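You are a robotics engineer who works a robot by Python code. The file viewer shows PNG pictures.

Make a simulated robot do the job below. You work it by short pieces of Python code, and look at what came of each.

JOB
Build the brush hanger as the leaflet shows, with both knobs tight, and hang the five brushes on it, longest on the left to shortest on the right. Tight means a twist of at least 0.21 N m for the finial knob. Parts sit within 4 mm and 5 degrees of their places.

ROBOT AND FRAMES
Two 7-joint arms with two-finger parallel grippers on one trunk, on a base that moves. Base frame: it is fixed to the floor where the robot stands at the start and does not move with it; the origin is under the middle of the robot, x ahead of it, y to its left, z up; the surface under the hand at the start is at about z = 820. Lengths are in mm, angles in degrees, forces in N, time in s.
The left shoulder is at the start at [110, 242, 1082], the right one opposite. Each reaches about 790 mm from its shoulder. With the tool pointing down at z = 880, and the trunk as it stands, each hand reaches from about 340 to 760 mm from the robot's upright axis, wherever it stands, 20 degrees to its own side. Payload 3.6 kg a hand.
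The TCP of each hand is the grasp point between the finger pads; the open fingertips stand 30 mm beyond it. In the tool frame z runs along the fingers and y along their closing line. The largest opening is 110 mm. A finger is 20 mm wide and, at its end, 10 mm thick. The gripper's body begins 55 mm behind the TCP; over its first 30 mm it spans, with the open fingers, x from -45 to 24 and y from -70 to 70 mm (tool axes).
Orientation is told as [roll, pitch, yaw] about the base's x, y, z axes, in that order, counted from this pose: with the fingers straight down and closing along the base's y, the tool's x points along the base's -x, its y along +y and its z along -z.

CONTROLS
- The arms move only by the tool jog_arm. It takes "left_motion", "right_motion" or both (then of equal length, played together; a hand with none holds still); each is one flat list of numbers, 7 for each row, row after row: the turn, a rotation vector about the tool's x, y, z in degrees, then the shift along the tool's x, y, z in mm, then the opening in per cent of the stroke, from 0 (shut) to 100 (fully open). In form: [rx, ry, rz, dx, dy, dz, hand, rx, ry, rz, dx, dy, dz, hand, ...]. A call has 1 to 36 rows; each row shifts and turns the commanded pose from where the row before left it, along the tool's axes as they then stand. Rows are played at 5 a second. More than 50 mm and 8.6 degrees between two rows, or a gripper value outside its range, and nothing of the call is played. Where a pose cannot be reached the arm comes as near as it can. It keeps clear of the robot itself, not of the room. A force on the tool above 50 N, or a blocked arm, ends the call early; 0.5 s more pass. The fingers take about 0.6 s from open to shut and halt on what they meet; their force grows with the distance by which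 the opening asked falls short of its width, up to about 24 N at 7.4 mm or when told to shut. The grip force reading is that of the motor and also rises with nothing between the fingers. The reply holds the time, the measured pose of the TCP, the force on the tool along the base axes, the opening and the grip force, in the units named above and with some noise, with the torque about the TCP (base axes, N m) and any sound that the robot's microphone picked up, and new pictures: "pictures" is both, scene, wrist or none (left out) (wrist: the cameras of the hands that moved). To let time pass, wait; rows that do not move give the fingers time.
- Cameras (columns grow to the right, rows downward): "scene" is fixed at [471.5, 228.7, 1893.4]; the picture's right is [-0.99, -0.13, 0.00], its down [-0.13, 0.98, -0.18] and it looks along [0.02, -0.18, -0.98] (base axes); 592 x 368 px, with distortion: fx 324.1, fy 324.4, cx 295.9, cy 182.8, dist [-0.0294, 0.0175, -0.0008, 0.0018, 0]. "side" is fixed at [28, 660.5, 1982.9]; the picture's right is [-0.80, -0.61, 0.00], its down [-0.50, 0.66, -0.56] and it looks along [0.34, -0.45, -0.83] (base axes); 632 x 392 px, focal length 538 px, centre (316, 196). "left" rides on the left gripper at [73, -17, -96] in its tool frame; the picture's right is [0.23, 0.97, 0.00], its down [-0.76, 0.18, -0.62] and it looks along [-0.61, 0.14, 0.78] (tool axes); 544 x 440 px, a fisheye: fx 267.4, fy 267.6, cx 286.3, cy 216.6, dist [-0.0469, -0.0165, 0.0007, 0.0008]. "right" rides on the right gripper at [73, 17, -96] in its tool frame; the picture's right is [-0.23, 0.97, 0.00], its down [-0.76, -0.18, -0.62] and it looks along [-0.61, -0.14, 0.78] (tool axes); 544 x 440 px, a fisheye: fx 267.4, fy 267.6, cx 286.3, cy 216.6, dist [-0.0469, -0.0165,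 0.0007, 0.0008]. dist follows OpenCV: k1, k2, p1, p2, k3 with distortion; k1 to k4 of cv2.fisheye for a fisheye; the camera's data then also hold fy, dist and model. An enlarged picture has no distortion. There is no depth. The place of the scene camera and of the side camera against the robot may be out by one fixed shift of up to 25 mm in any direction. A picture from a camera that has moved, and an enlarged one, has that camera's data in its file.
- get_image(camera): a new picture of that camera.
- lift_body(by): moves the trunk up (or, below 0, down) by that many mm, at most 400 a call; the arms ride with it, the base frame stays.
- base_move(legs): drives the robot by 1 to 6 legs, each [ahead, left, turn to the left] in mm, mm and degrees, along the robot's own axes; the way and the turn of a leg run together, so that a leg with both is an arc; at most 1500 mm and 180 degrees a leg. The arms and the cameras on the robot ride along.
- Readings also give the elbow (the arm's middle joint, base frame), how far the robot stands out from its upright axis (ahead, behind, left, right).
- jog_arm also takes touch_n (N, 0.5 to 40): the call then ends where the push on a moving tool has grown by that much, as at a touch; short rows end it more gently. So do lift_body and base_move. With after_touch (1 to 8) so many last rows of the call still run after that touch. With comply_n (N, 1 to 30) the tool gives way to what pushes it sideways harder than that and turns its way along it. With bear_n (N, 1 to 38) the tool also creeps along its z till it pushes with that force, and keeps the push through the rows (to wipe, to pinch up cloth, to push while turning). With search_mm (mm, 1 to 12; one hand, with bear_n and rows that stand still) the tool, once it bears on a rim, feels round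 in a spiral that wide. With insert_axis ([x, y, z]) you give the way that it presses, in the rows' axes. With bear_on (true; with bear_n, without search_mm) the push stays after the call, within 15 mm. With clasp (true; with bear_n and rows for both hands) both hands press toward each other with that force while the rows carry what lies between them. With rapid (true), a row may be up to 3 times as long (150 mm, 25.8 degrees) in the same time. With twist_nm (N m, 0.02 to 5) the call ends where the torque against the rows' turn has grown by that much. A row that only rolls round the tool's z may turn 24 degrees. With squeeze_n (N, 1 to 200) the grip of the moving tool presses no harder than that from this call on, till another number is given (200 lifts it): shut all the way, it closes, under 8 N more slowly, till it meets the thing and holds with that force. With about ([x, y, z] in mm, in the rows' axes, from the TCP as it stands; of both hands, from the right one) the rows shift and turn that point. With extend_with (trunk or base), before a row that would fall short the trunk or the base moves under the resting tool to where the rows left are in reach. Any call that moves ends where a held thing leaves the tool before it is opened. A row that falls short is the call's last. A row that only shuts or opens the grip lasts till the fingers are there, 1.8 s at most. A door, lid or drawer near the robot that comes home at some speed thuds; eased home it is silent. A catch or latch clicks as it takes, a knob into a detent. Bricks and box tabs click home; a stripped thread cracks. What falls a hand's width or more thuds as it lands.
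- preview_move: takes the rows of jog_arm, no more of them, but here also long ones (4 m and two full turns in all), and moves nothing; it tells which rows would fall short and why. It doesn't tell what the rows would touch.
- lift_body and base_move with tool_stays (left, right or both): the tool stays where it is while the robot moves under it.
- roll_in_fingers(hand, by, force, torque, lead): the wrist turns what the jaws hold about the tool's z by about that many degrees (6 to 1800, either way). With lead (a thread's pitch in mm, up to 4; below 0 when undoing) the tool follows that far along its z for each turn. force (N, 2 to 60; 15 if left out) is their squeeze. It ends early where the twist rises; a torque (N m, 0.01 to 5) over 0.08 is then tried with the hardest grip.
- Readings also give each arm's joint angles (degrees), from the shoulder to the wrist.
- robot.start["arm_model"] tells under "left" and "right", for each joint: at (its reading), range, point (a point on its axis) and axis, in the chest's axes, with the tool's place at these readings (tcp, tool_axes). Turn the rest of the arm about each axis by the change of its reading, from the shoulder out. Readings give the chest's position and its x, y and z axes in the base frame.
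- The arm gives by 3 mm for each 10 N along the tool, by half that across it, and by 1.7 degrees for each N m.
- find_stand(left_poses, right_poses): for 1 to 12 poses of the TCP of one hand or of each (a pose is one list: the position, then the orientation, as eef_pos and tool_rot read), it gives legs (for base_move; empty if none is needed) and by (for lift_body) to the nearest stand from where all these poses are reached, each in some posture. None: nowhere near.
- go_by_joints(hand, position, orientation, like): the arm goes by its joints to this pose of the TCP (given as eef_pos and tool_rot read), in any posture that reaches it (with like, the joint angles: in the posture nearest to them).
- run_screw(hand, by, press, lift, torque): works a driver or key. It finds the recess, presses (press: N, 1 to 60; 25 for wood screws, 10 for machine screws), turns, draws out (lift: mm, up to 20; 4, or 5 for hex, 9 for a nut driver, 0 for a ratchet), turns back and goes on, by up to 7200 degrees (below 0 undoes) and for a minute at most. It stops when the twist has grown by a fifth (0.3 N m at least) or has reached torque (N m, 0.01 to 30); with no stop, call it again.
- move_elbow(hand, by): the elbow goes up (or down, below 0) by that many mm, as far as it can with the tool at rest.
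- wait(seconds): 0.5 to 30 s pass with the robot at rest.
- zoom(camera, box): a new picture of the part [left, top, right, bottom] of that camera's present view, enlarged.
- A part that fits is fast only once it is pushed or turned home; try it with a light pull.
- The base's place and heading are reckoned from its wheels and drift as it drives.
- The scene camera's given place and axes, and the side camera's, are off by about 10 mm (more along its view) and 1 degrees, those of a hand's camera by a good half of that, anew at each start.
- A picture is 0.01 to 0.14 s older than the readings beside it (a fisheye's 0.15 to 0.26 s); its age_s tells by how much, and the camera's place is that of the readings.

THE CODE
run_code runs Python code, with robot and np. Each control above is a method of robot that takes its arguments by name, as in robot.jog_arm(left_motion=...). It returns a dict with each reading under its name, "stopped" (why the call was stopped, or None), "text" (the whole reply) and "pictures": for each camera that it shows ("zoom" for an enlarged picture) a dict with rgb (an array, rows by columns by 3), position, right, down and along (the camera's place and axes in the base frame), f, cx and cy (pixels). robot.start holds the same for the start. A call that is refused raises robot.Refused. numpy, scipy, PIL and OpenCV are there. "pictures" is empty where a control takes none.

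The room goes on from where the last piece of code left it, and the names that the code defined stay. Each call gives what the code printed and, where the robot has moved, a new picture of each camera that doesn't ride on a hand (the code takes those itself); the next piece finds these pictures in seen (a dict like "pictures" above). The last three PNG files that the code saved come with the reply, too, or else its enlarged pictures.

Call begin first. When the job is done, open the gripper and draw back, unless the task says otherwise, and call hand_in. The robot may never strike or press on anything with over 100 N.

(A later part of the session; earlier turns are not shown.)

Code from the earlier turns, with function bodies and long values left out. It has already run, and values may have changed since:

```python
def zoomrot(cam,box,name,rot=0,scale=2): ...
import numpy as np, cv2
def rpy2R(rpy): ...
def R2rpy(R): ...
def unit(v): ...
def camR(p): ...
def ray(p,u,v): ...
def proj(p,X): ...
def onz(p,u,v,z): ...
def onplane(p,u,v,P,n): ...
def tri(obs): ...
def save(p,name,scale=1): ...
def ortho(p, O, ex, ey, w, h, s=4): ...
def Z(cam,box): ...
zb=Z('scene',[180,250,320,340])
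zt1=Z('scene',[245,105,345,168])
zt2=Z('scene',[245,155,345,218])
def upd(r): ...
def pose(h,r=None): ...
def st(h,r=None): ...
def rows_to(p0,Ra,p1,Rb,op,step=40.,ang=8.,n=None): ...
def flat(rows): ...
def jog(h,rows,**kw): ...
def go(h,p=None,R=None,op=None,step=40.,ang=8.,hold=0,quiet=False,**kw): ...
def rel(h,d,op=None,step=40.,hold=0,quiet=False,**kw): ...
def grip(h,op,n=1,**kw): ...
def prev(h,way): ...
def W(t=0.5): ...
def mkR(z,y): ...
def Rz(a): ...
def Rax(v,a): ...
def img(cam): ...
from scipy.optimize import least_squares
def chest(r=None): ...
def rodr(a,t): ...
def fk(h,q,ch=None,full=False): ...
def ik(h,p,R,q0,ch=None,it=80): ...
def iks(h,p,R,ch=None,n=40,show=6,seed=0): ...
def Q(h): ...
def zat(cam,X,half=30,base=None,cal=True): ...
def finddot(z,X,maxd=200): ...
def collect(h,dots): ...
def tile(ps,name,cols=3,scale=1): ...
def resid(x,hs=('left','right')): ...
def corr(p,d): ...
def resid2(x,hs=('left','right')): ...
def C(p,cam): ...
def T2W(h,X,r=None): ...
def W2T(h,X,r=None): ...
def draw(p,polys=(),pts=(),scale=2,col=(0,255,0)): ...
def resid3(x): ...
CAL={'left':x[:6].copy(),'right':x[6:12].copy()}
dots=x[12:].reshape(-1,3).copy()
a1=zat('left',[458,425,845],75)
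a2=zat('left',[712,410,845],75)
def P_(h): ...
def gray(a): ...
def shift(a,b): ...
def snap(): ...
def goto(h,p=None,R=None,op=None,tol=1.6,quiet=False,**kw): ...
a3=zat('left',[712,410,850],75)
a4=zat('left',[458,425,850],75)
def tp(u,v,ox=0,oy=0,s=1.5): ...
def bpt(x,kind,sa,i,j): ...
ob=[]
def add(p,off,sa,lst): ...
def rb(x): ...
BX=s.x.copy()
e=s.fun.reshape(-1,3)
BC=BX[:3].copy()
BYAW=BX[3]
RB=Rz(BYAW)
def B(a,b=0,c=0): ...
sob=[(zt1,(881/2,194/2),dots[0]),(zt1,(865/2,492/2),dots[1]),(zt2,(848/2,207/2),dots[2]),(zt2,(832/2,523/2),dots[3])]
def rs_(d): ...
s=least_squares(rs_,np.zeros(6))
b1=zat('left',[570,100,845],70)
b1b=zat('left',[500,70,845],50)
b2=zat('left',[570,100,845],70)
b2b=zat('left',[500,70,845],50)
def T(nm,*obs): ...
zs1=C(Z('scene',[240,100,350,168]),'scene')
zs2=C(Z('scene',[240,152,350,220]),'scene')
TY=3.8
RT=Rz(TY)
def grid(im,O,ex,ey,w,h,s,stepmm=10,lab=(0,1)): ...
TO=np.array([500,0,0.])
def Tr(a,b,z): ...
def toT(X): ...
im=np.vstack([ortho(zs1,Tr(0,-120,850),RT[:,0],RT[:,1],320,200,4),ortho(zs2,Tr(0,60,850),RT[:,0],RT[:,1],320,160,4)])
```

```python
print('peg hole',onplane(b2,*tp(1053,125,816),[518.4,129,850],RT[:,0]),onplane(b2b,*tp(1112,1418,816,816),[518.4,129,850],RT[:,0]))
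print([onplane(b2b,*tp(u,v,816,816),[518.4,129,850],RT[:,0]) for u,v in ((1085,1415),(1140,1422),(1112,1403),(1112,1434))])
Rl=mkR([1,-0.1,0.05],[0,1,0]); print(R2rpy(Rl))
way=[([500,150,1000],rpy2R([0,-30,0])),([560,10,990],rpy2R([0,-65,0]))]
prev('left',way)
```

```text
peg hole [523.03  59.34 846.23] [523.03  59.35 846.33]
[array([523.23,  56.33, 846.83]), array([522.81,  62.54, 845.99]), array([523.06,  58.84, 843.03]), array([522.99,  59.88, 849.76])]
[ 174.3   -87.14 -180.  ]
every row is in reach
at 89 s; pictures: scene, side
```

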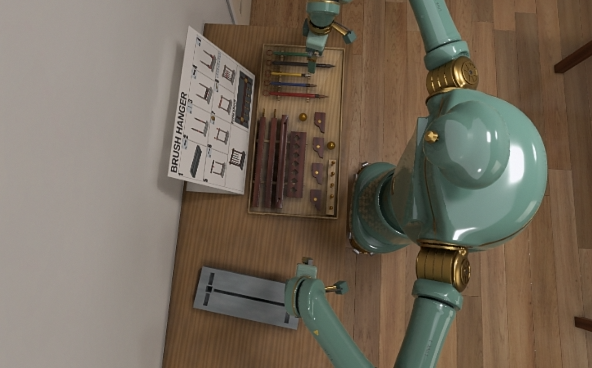

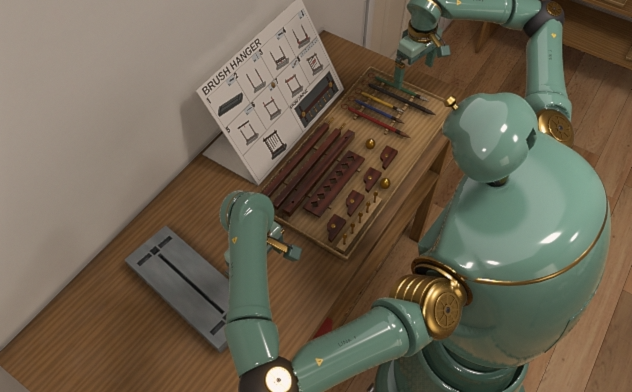

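```python
goto('left',[500,150,1020],rpy2R([0,-30,0]),quiet=True)
goto('left',[600,-10,1040],rpy2R([0,-45,0]))
lf=C(img('left'),'left'); save(lf,'a.png',2)
```

```text
left t 94.9 pos [602.2, -10.0, 1039.0] rot [0.1, -45.2, 0.0] F [0.6, 0.0, -0.5] M [-0.01, 0.01, -0.01] open 110.0 grip 0.0 stopped: None
    left joints allow a turn about the tool's z of: [290.0, -50.0]
at 95 s; pictures: scene, side, a.png
```

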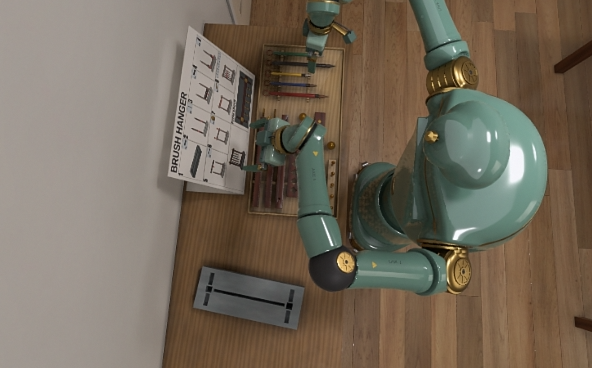

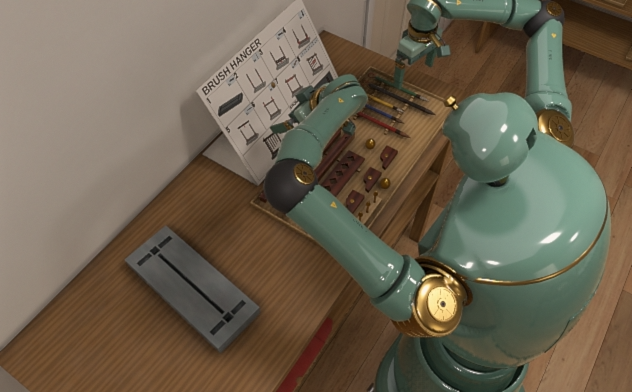

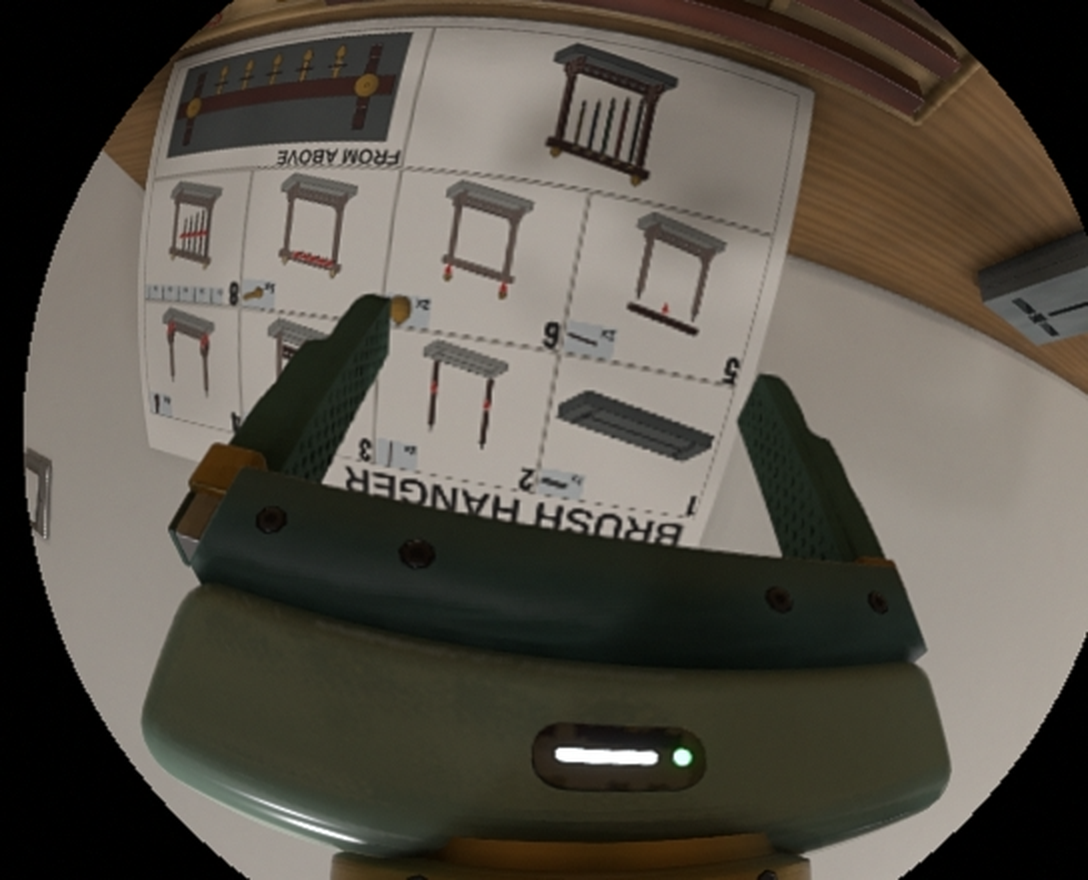

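```python
scs=C(Z('scene',[165,130,265,195]),'scene')
# earlier rotated picture: (u',v') in the 746x1184 picture -> zoom px
def unrot(u,v): return ((v+.5)/2-.5, 372-((u+.5)/2-.5))
p1=T('inner BL',(lf,tp(800,96,0,0,2)),(scs,unrot(43,913)))
p2=T('5/6 bottom',(lf,tp(589,193,0,0,2)),(scs,unrot(464,739)))
p3=T('1 top left',(lf,tp(694,519,0,0,2)),(scs,unrot(227,168)))
p4=T('mid bottom',(lf,tp(434,28,0,0,2)),(scs,unrot(720,974)))
ex=unit(p4-p1); ey=p1-p3; ey=unit(ey-ex*(ey@ex)); print(ex,ey); LEAF=(p1,ex,ey)
ims=[]
for (u,v,hf,w) in ((305,57,42,110),(160,112,30,100),(97,112,25,100),(95,175,28,100),(145,45,60,190),(338,135,36,100)):
    z=C(Z('left',[u-hf,max(0,v-hf),u+hf,v+hf]),'left'); O=onplane(lf,u,v,p1,np.cross(ex,ey))
    ims.append(ortho(z,O,ex,ey,w,w,600/w))
tile(ims,'a.png',3)
```

```text
inner BL [654.88  89.56 830.22] [0.9 0.9]
5/6 bottom [706.08  -7.67 905.97] [1.2 1.2]
1 top left [ 787.29   99.61 1056.4 ] [2.3 2.3]
mid bottom [ 668.74 -110.85  831.51] [0.3 0.3]
[ 0.07 -1.    0.01] [-0.5  -0.04 -0.86]
at 95 s; pictures: a.png
```

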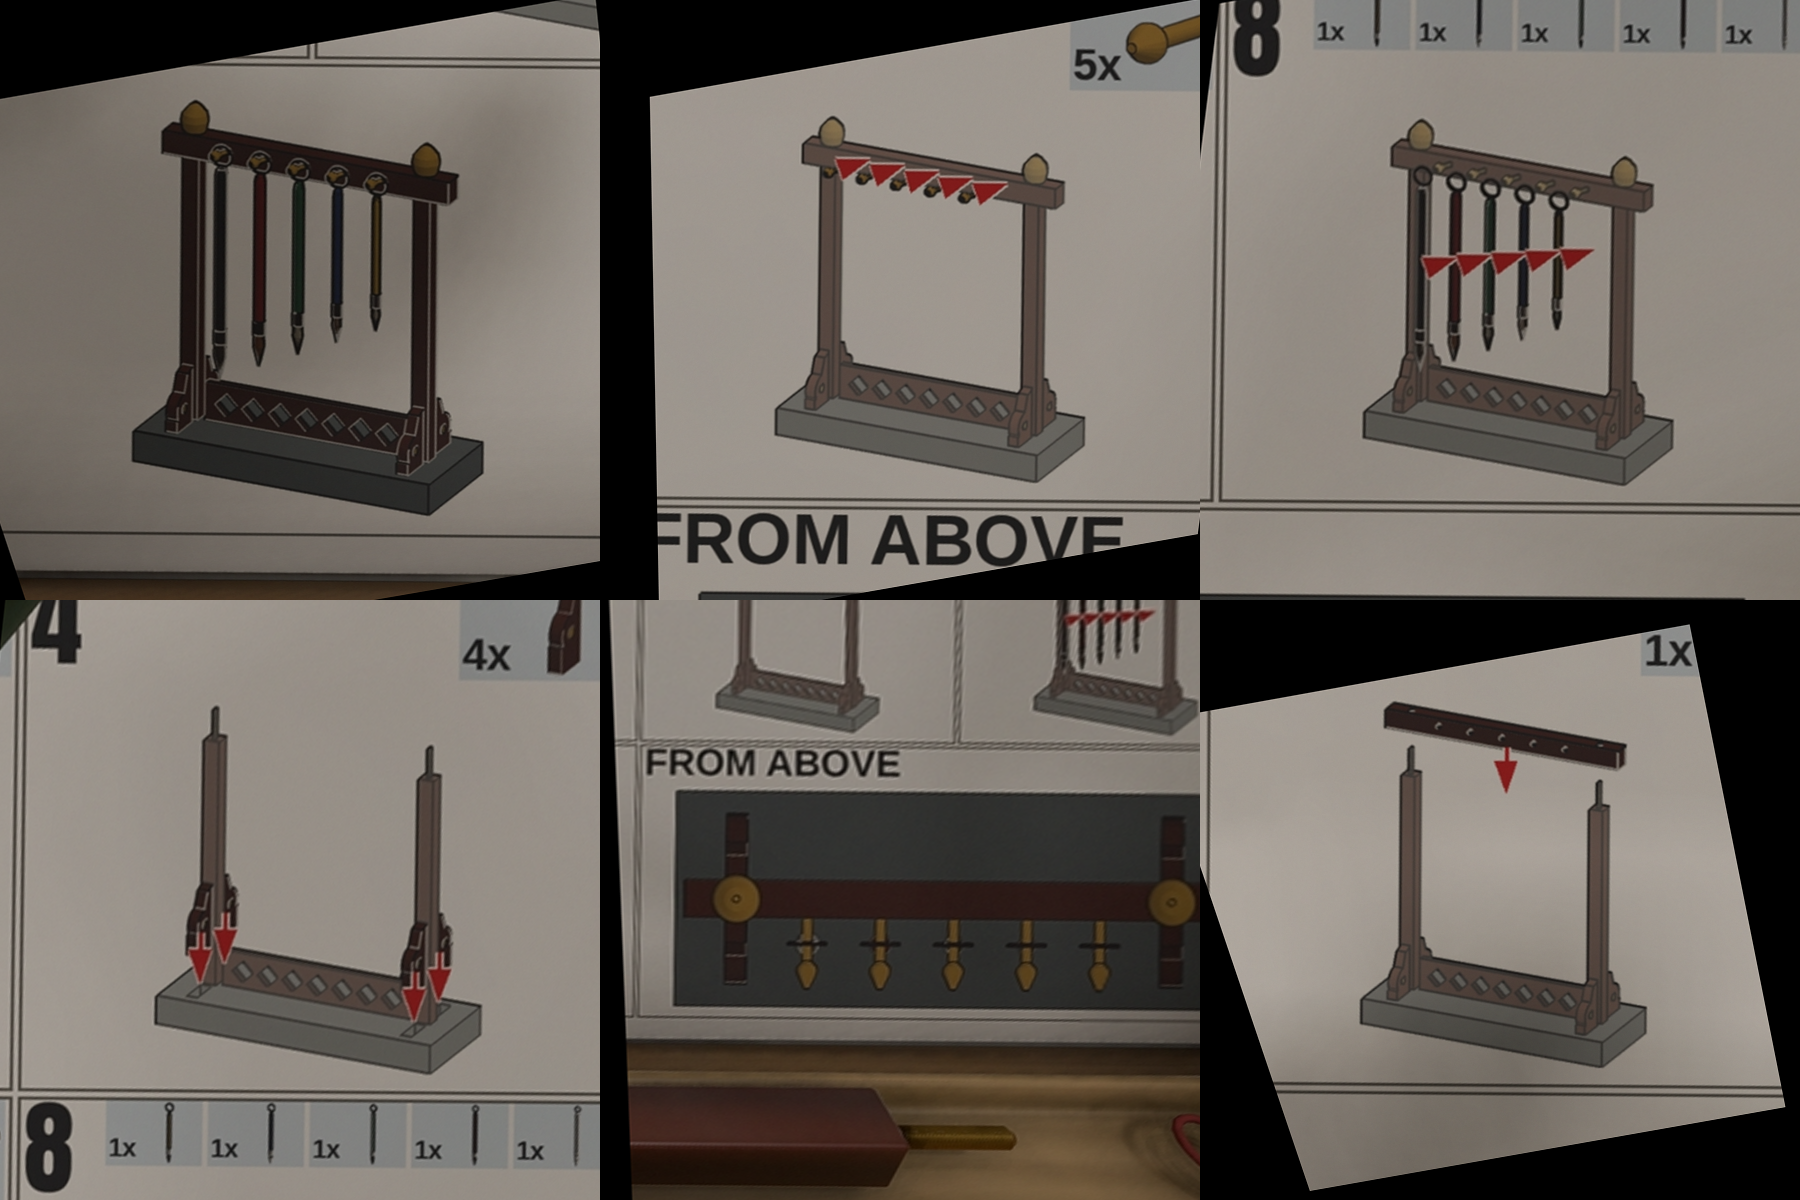

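```python
goto('left',[520,60,1020],rpy2R([0,-20,0]),quiet=True)
th=20
Rp=mkR(RT@[0,np.sin(np.radians(th)),-np.cos(np.radians(th))],RT[:,0])
def postpick(a,b=29,zlow=834.0):
    tipc=Tr(a,b,zlow+10*np.sin(np.radians(th))); return tipc-30*Rp[:,2]
pp=postpick(113.1); print(pp,R2rpy(Rp))
Ri=rpy2R([0,-70,BYAW]); Ri2=Rz(-90)@Ri
bot_t=Rp.T@(Tr(113.1,129,841.5)-pp); print('bottom in tool',bot_t, Ri@Rp.T@(-RT[:,1]))
pi_=B(125,0,5)-Ri@bot_t; pi2=B(-125,0,5)-Ri2@bot_t; print(pi_,pi2)
way=[(pp+[-40,0,90],Rp),(pp+[0,0,50],Rp),(pp,Rp),(pp+[0,0,50],Rp),([520,150,1000],Rp),([560,330,1020],Ri),(pi_+[0,0,30],Ri),(pi_-[0,0,33],Ri)]
prev('left',way)
q=Q('left')
for p,R in way:
    q,e=ik('left',p,R,q); print(np.round(p),np.round(q),round(e,1))
way2=way[:5]+[([480,330,1020],Ri2),(pi2+[0,0,30],Ri2),(pi2-[0,0,33],Ri2)]
prev('left',way2);
```

```text
[611.61  26.19 865.61] [  0.   20.  -86.2]
bottom in tool [95.36 -0.   60.37] [0. 0. 1.]
[681.05 403.97 968.21] [457.17 442.51 968.21]
every row is in reach
[572.  26. 956.] [ 116.   -3. -101.   60.  146. -132.   22.] 0.0
[612.  26. 916.] [ 109.   -9.  -98.   42.  134. -131.   10.] 0.0
[612.  26. 866.] [ 103.  -10.  -98.   41.  127. -124.    7.] 0.1
[612.  26. 916.] [ 108.   -9.  -97.   42.  134. -131.   11.] 0.1
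[ 520  150 1000] [ 125.   23. -101.   93.  152. -134.   30.] 0.1
[ 560  330 1020] [ 89.  82. -73. 133.  44. -61.  86.] 0.0
[681. 404. 998.] [ 90.  70. -76. 100.  48. -38.  61.] 0.1
[681. 404. 935.] [ 81.  69. -75.  98.  32. -32.  71.] 0.1
left hand would fall short: row 15, 16, 17, 18 (row 15: joint 5 at its end (1 is at the shoulder); short by 24.0 mm and 13.0 degrees; another posture of the arm reaches the last pose; with extend_with the robot looks for a place from which the rows are in reach)
at 97 s; pictures: scene, side
```

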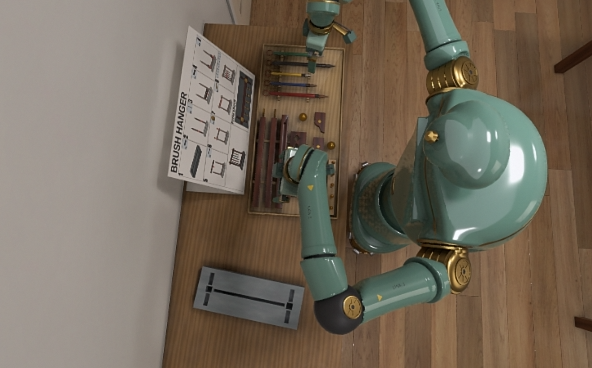

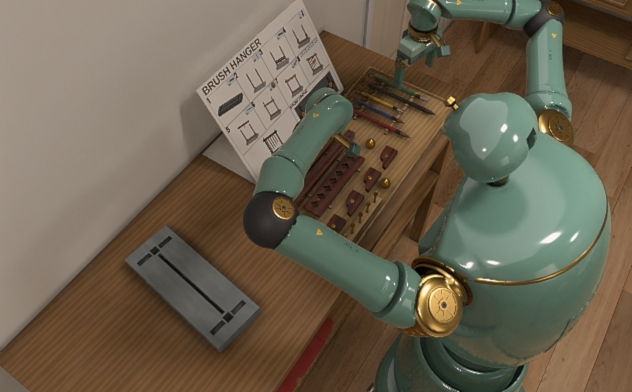

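```python
def pct(mm): return mm/110*100
goto('left',pp+[-40,0,90],Rp,op=pct(24),quiet=True)
goto('left',pp+[0,0,30],Rp)
def boxw(O,R,lo,hi):
    c=[np.array(O)+R@np.array([x,y,z]) for z in(lo[2],hi[2]) for x,y in((lo[0],lo[1]),(hi[0],lo[1]),(hi[0],hi[1]),(lo[0],hi[1]))]
    return [[c[0],c[1],c[2],c[3],c[0]],[c[4],c[5],c[6],c[7],c[4]]]+[[c[i],c[i+4]] for i in range(4)]
z=zat('left',Tr(113,60,850),70)
P2=boxw(Tr(113.1,0,841.5),RT,[-8.75,-170,-8.75],[8.75,129,8.75])
save(draw(z,P2[1:2]),'a.png'); save(img('left'),'b.png',2)
```

```text
left t 102.9 pos [611.4, 26.6, 894.5] rot [-0.1, 19.9, -86.6] F [0.2, -0.2, 0.6] M [0.0, -0.01, -0.02] open 23.9 grip 0.1 stopped: None
    left joints allow a turn about the tool's z of: [200.0, -180.0]
at 103 s; pictures: scene, side, a.png, b.png
```

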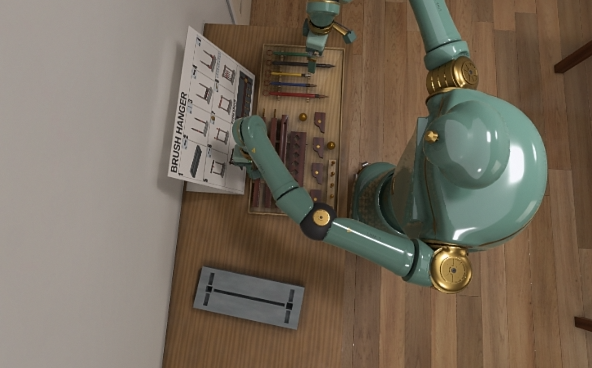

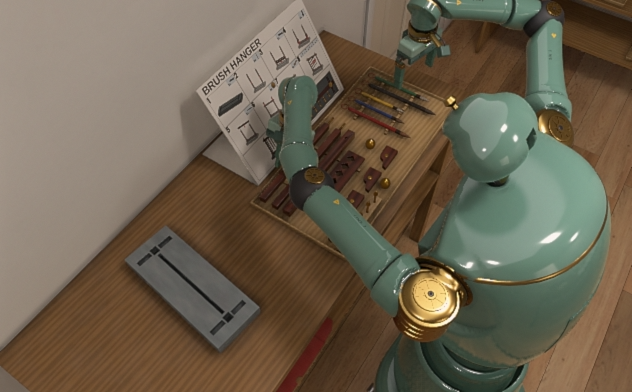

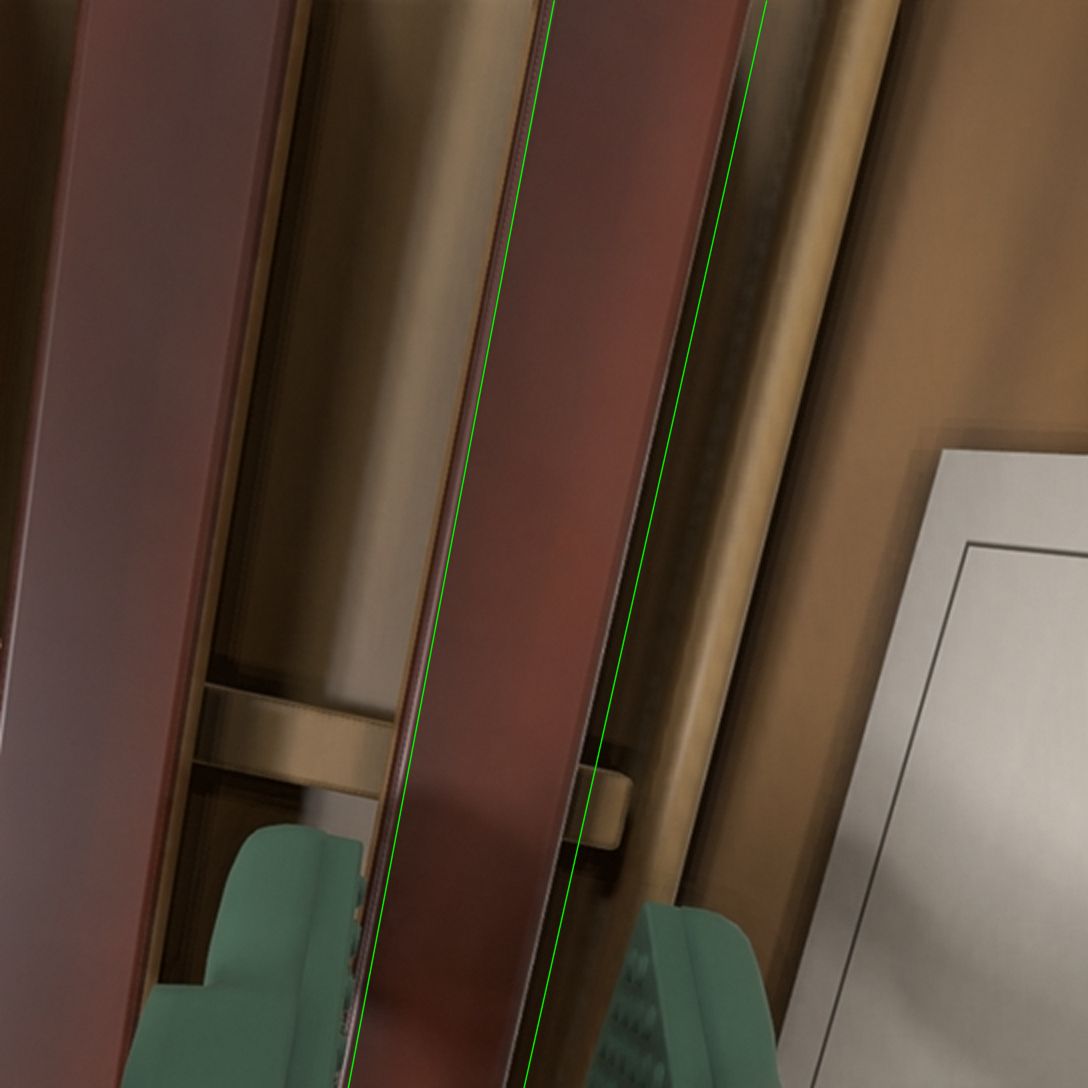

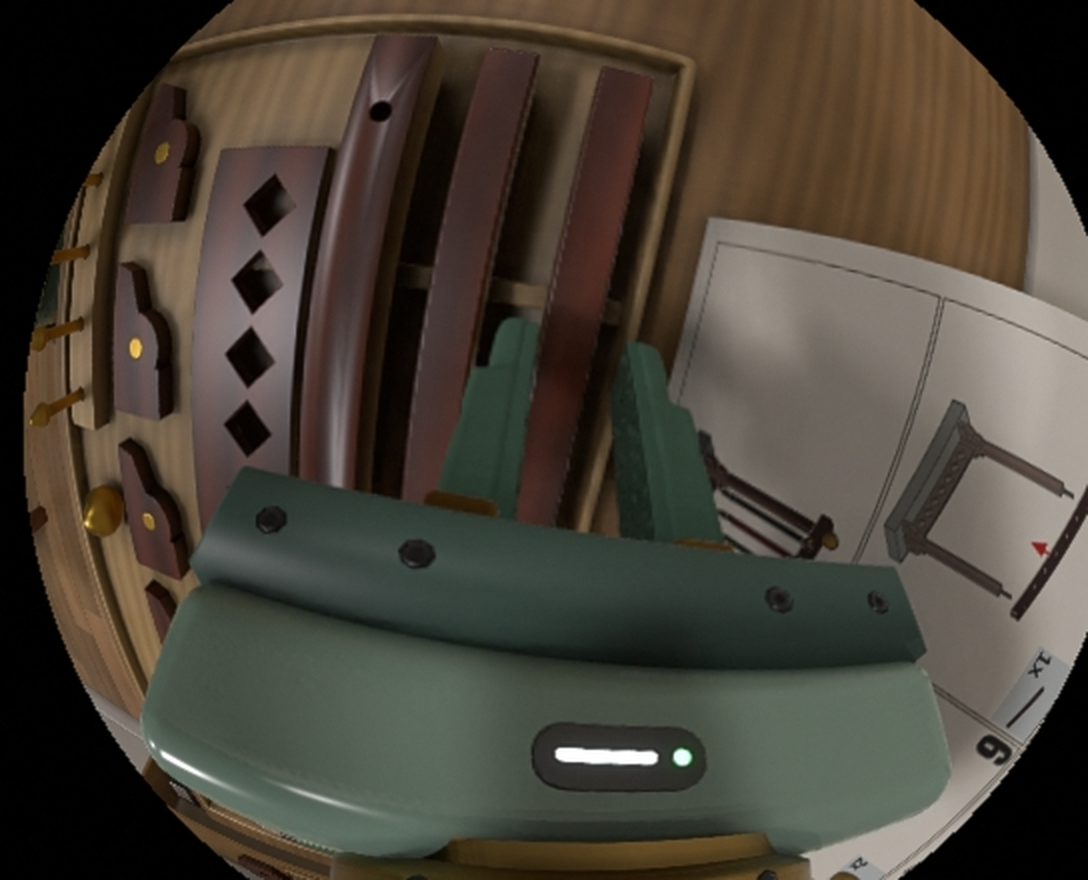

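```python
pp=postpick(112.1)
r=go('left',pp,Rp,step=8,hold=1,touch_n=5)
z=zat('left',Tr(113,50,850),70)
save(draw(z,[]),'a.png')
```

```text
left t 104.8 pos [612.8, 26.6, 867.0] rot [-0.2, 20.0, -86.0] F [0.5, -0.7, 0.0] M [-0.01, 0.0, 0.0] open 23.9 grip 0.1 stopped: stopped in row 5 (left hand): the force on the tool changed by as much as was asked; the commanded pose now lies on the row's line, as far along as the tool got
    left joints allow a turn about the tool's z of: [190.0, -180.0] | stopped in row 5 (left hand): the force on the tool changed by as much as was asked; the commanded pose now lies on the row's line, as far along as the tool got
at 105 s; pictures: scene, side, a.png
```

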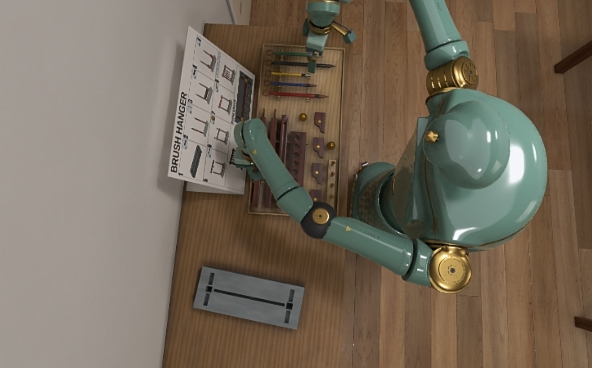

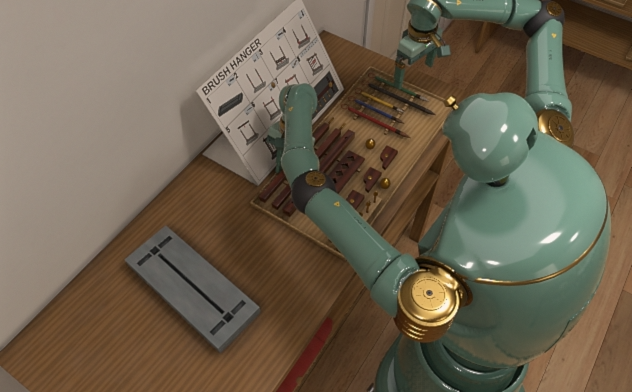

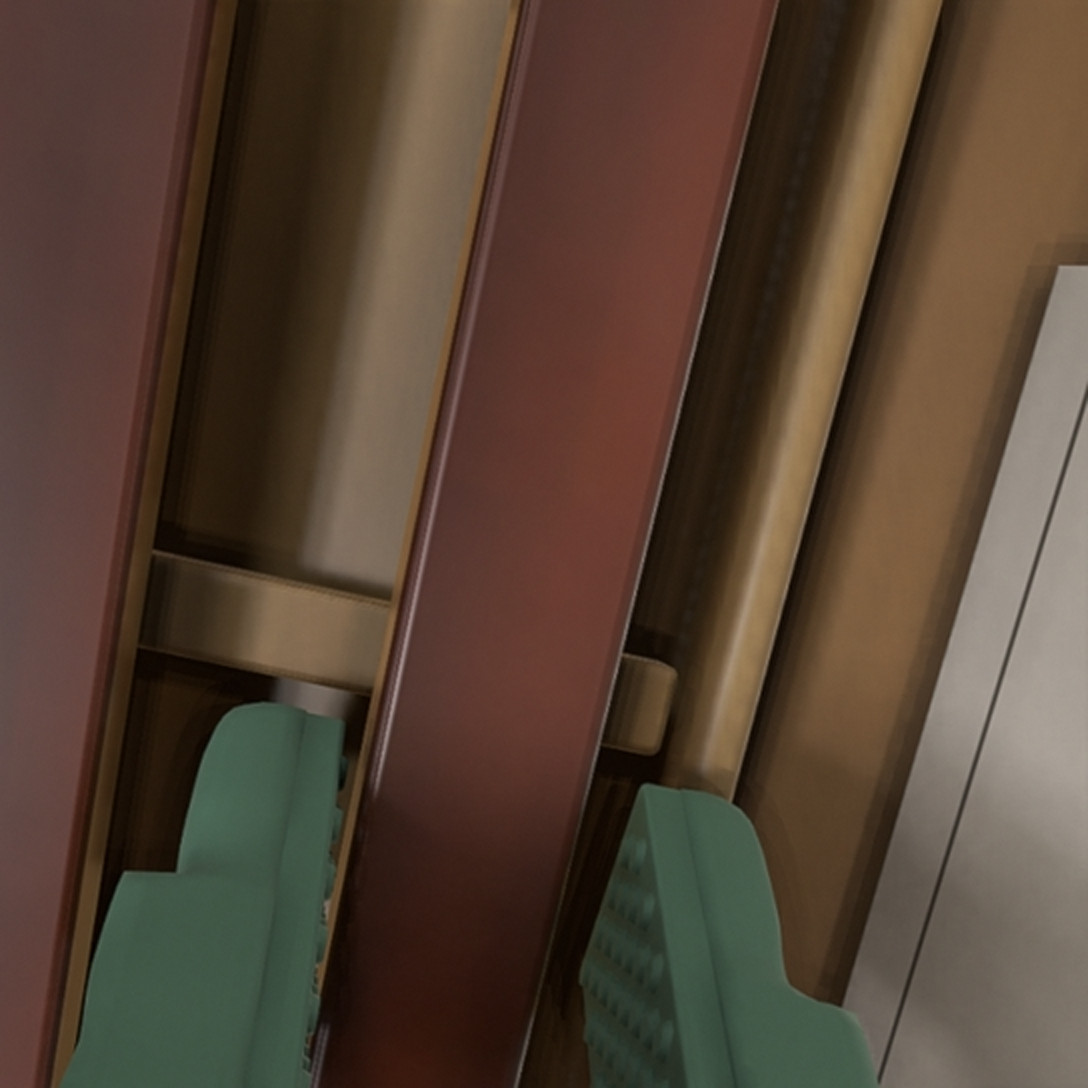

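```python
go('left',pp+[0,0,1.5],Rp,hold=1,touch_n=5)
grip('left',0,n=2); W(0.5); st('left')
pg,Rg=pose('left')
bot_t=Rg.T@(Tr(112.1,129,841.5)-pg); up_t=Rg.T@(-RT[:,1]); print(bot_t,up_t)
rel('left',[0,0,25],step=10,hold=2)
z=zat('left',T2W('left',bot_t),40)
def postbox(h,bot_t,up_t,w=8.6):
    y=unit(np.array([0,1.,0])-up_t*up_t[1]); Rl=np.array([np.cross(y,up_t),y,up_t]).T
    p,R=pose(h); return boxw(p+R@bot_t,R@Rl,[-w,-w,0],[w,w,299])
bot_t[1]=0
save(draw(z,postbox('left',bot_t,up_t)),'a.png')
```

```text
left t 105.4 pos [611.9, 25.7, 867.0] rot [0.0, 20.0, -86.2] F [1.2, -0.5, 1.9] M [0.0, -0.1, 0.02] open 24.1 grip 0.5 stopped: None
    left joints allow a turn about the tool's z of: [190.0, -180.0]
left t 106.2 pos [612.4, 25.7, 867.2] rot [-0.1, 20.0, -86.2] F [0.0, 0.2, 0.4] M [0.0, 0.0, -0.02] open 17.5 grip 23.7 stopped: None
    left joints allow a turn about the tool's z of: [190.0, -180.0]
left t 106.7 pos [611.1, 26.6, 868.6] rot [-0.1, 20.0, -86.2] F [0.1, -0.2, 0.6] M [-0.01, -0.02, 0.0] open 17.5 grip 23.8 stopped: None
[93.93 -0.41 63.03] [-0.94 -0.   -0.34]
left t 107.9 pos [609.8, 27.5, 892.4] rot [0.0, 20.1, -86.2] F [-1.1, -0.5, -1.2] M [0.06, -0.01, 0.0] open 17.5 grip 23.7 stopped: None
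    left joints allow a turn about the tool's z of: [200.0, -180.0]
at 108 s; pictures: scene, side, a.png
```

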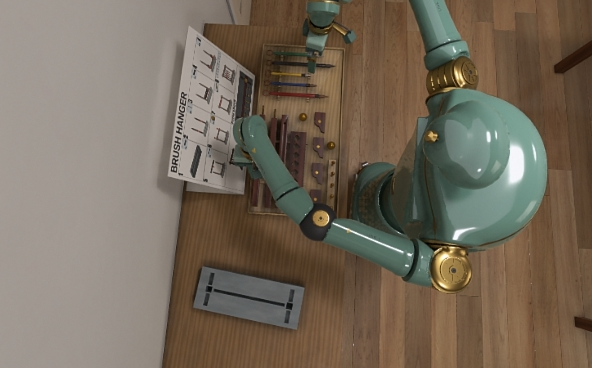

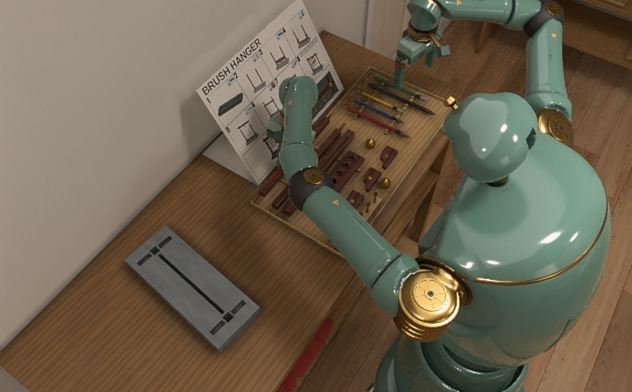

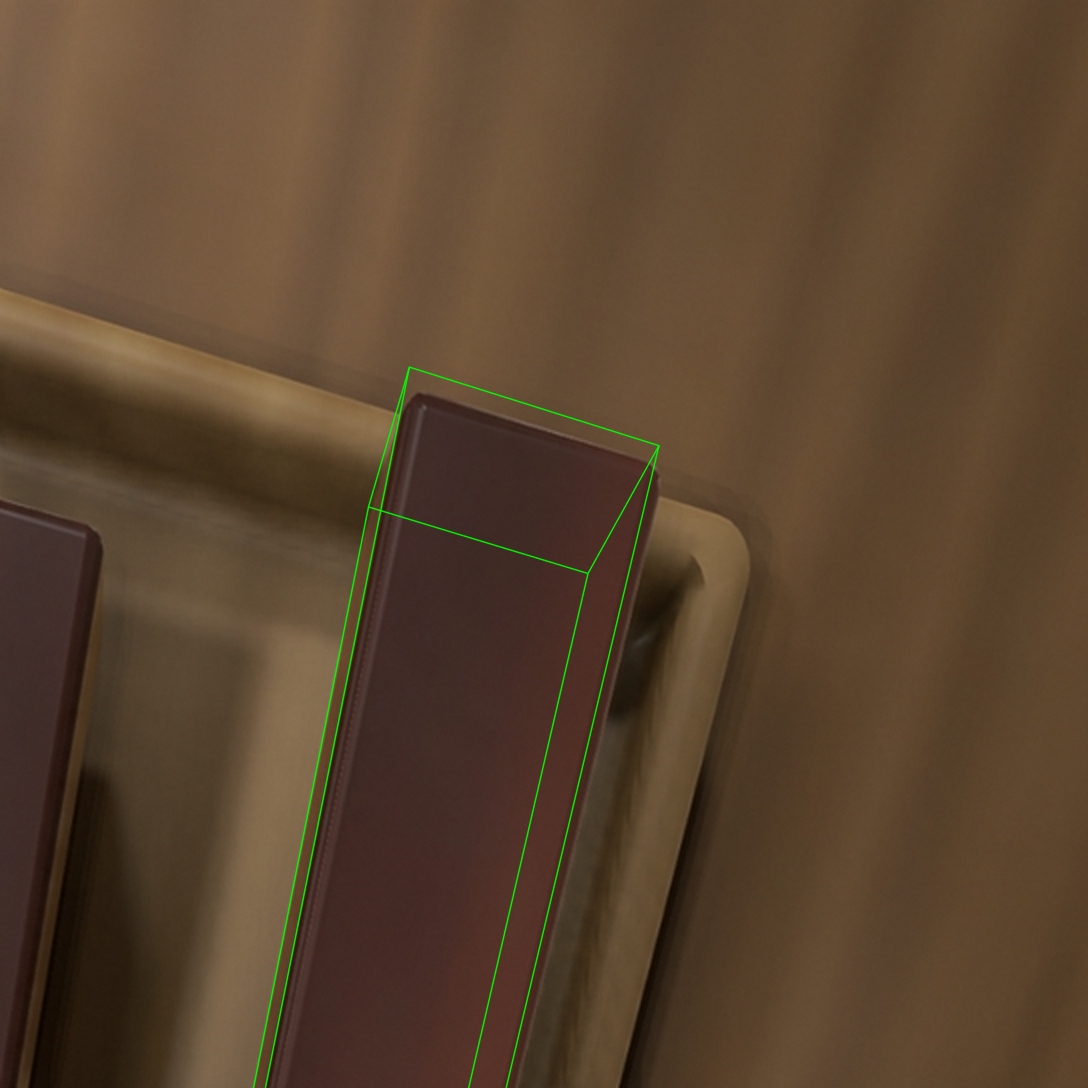

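```python
go('left',[590,40,950],Rp,step=20,quiet=True)
go('left',[520,150,1000],Rp,step=30,quiet=True)
go('left',[560,330,1020],Ri,step=30,ang=6,quiet=True)
pi_=B(125,0,15)-Ri@bot_t
goto('left',pi_,Ri,step=25)
z=zat('left',B(125,0,5),40)
def basepolys():
    x=BX.copy(); x[:3]=BC; x[3]=BYAW; out=[]
    for sa in(-1,1):
        out.append([bpt(x,'sq',sa,i,j) for i,j in((-1,-1),(-1,1),(1,1),(1,-1),(-1,-1))])
        for j in(-1,1): out.append([bpt(x,k,sa,i,j) for k,i in(('in',-1),('in',1),('out',1),('out',-1),('in',-1))])
    out.append([bpt(x,'ls',sa,0,j) for sa,j in((-1,-1),(-1,1),(1,1),(1,-1),(-1,-1))])
    out.append([bpt(x,'c',sa,0,j) for sa,j in((-1,-1),(-1,1),(1,1),(1,-1),(-1,-1))])
    return out
save(draw(z,postbox('left',bot_t,up_t)+basepolys()),'a.png')
zs=zat('scene',B(125,0,150),45); save(draw(zs,postbox('left',bot_t,up_t)+basepolys()),'b.png')
zd=zat('side',B(125,0,150),70); save(draw(zd,postbox('left',bot_t,up_t)+basepolys()),'c.png')
```

```text
left t 118.5 pos [677.8, 405.8, 976.3] rot [0.7, -70.2, -4.0] F [0.3, 0.3, -1.3] M [0.03, 0.03, 0.0] open 17.5 grip 24.2 stopped: None
    left joints allow a turn about the tool's z of: [290.0, -290.0]
at 119 s; pictures: scene, side, a.png, b.png, c.png
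```

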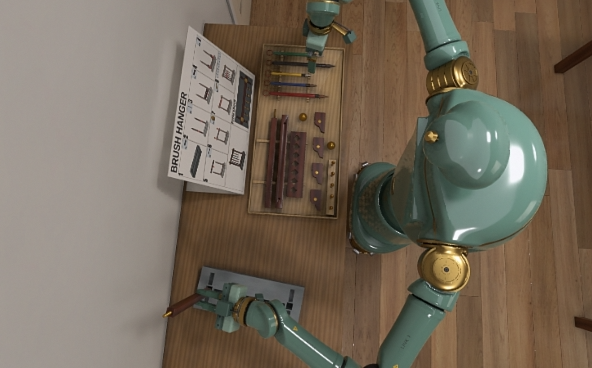

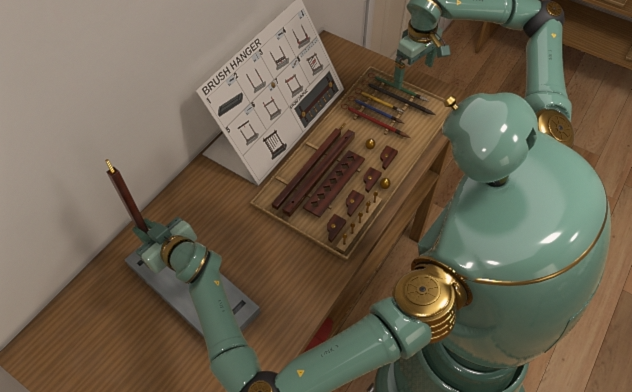

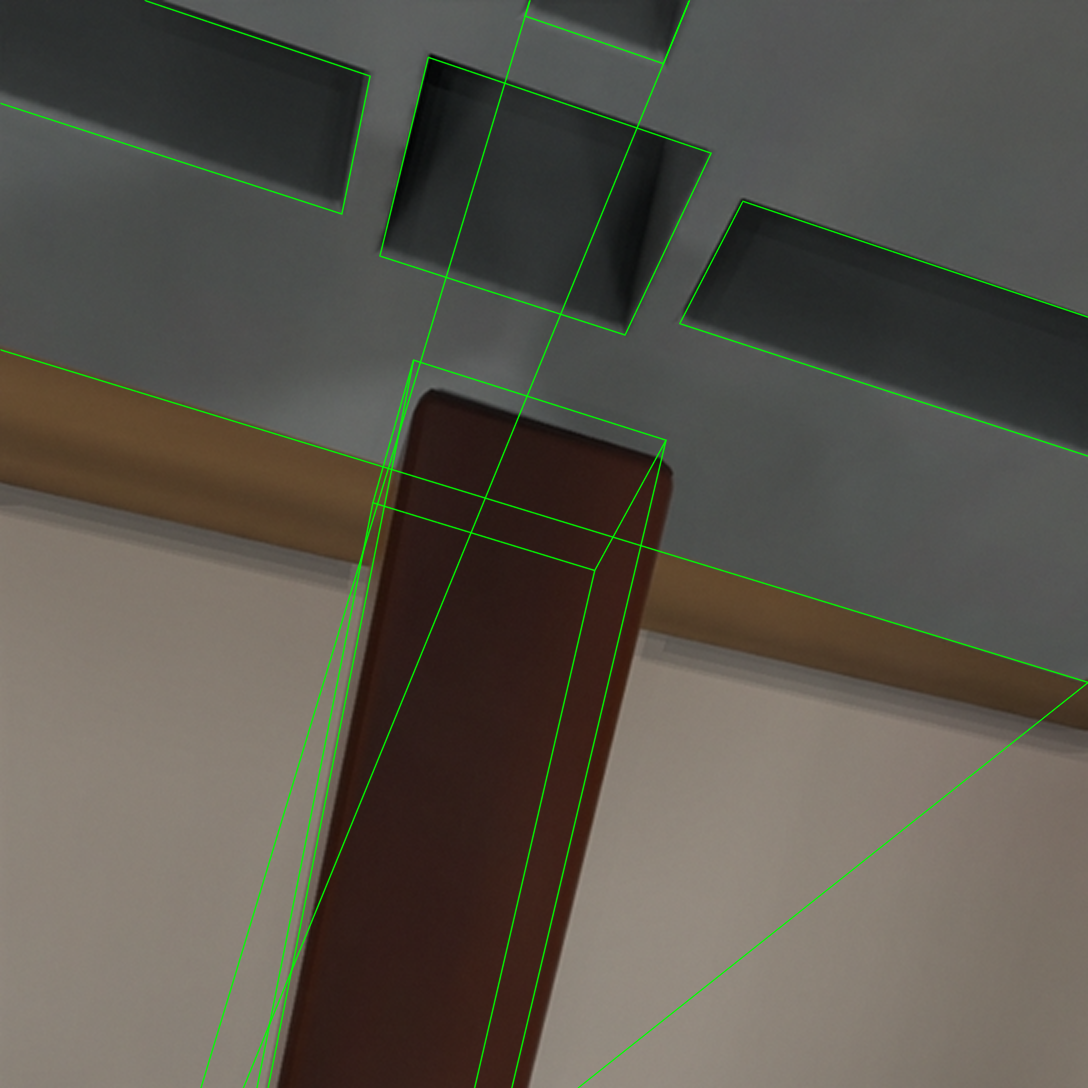

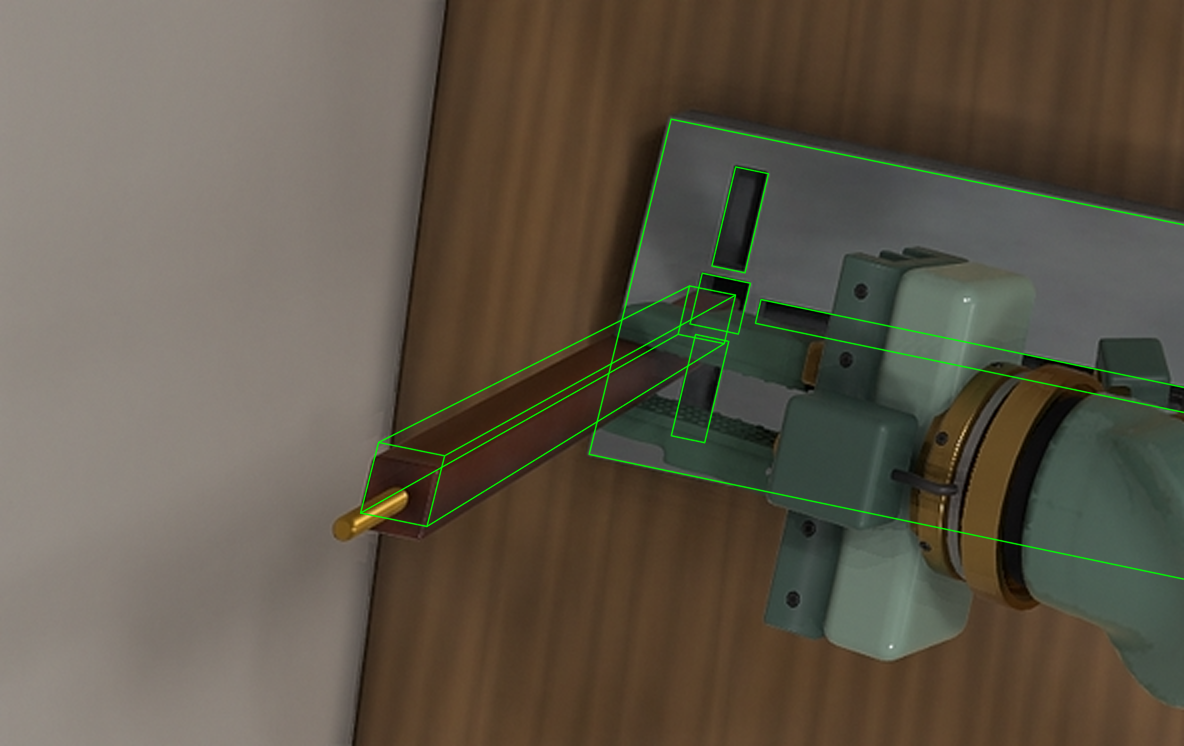

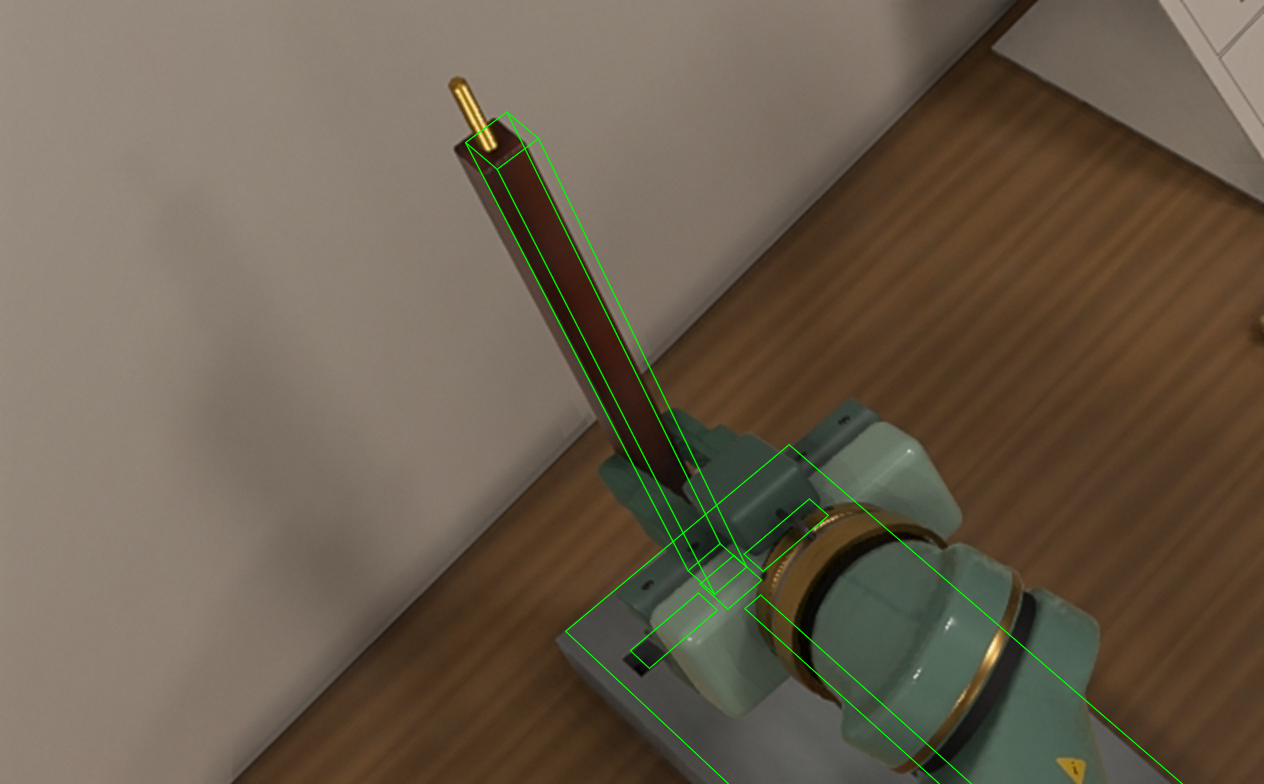

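```python
bot_t=bot_t+1.8*up_t+np.array([0,0.7,0])
Ri=rpy2R([0,-70,BYAW])
tgt=B(123.8,-0.2,2.5)
goto('left',tgt-Ri@bot_t,Ri,tol=0.9,step=8)
print('bottom in base frame',RB.T@(T2W('left',bot_t)-BC))
z=zat('left',B(124,0,3),30)
save(draw(z,postbox('left',bot_t,up_t,8.8)+basepolys()[3:4]),'a.png')
```

```text
left t 120.8 pos [676.4, 403.3, 964.3] rot [-0.8, -70.2, -3.1] F [-0.5, -0.1, -1.1] M [0.01, -0.01, 0.01] open 17.5 grip 24.0 stopped: None
    left joints allow a turn about the tool's z of: [290.0, -290.0]
bottom in base frame [123.78  -0.86   3.42]
at 121 s; pictures: scene, side, a.png
```

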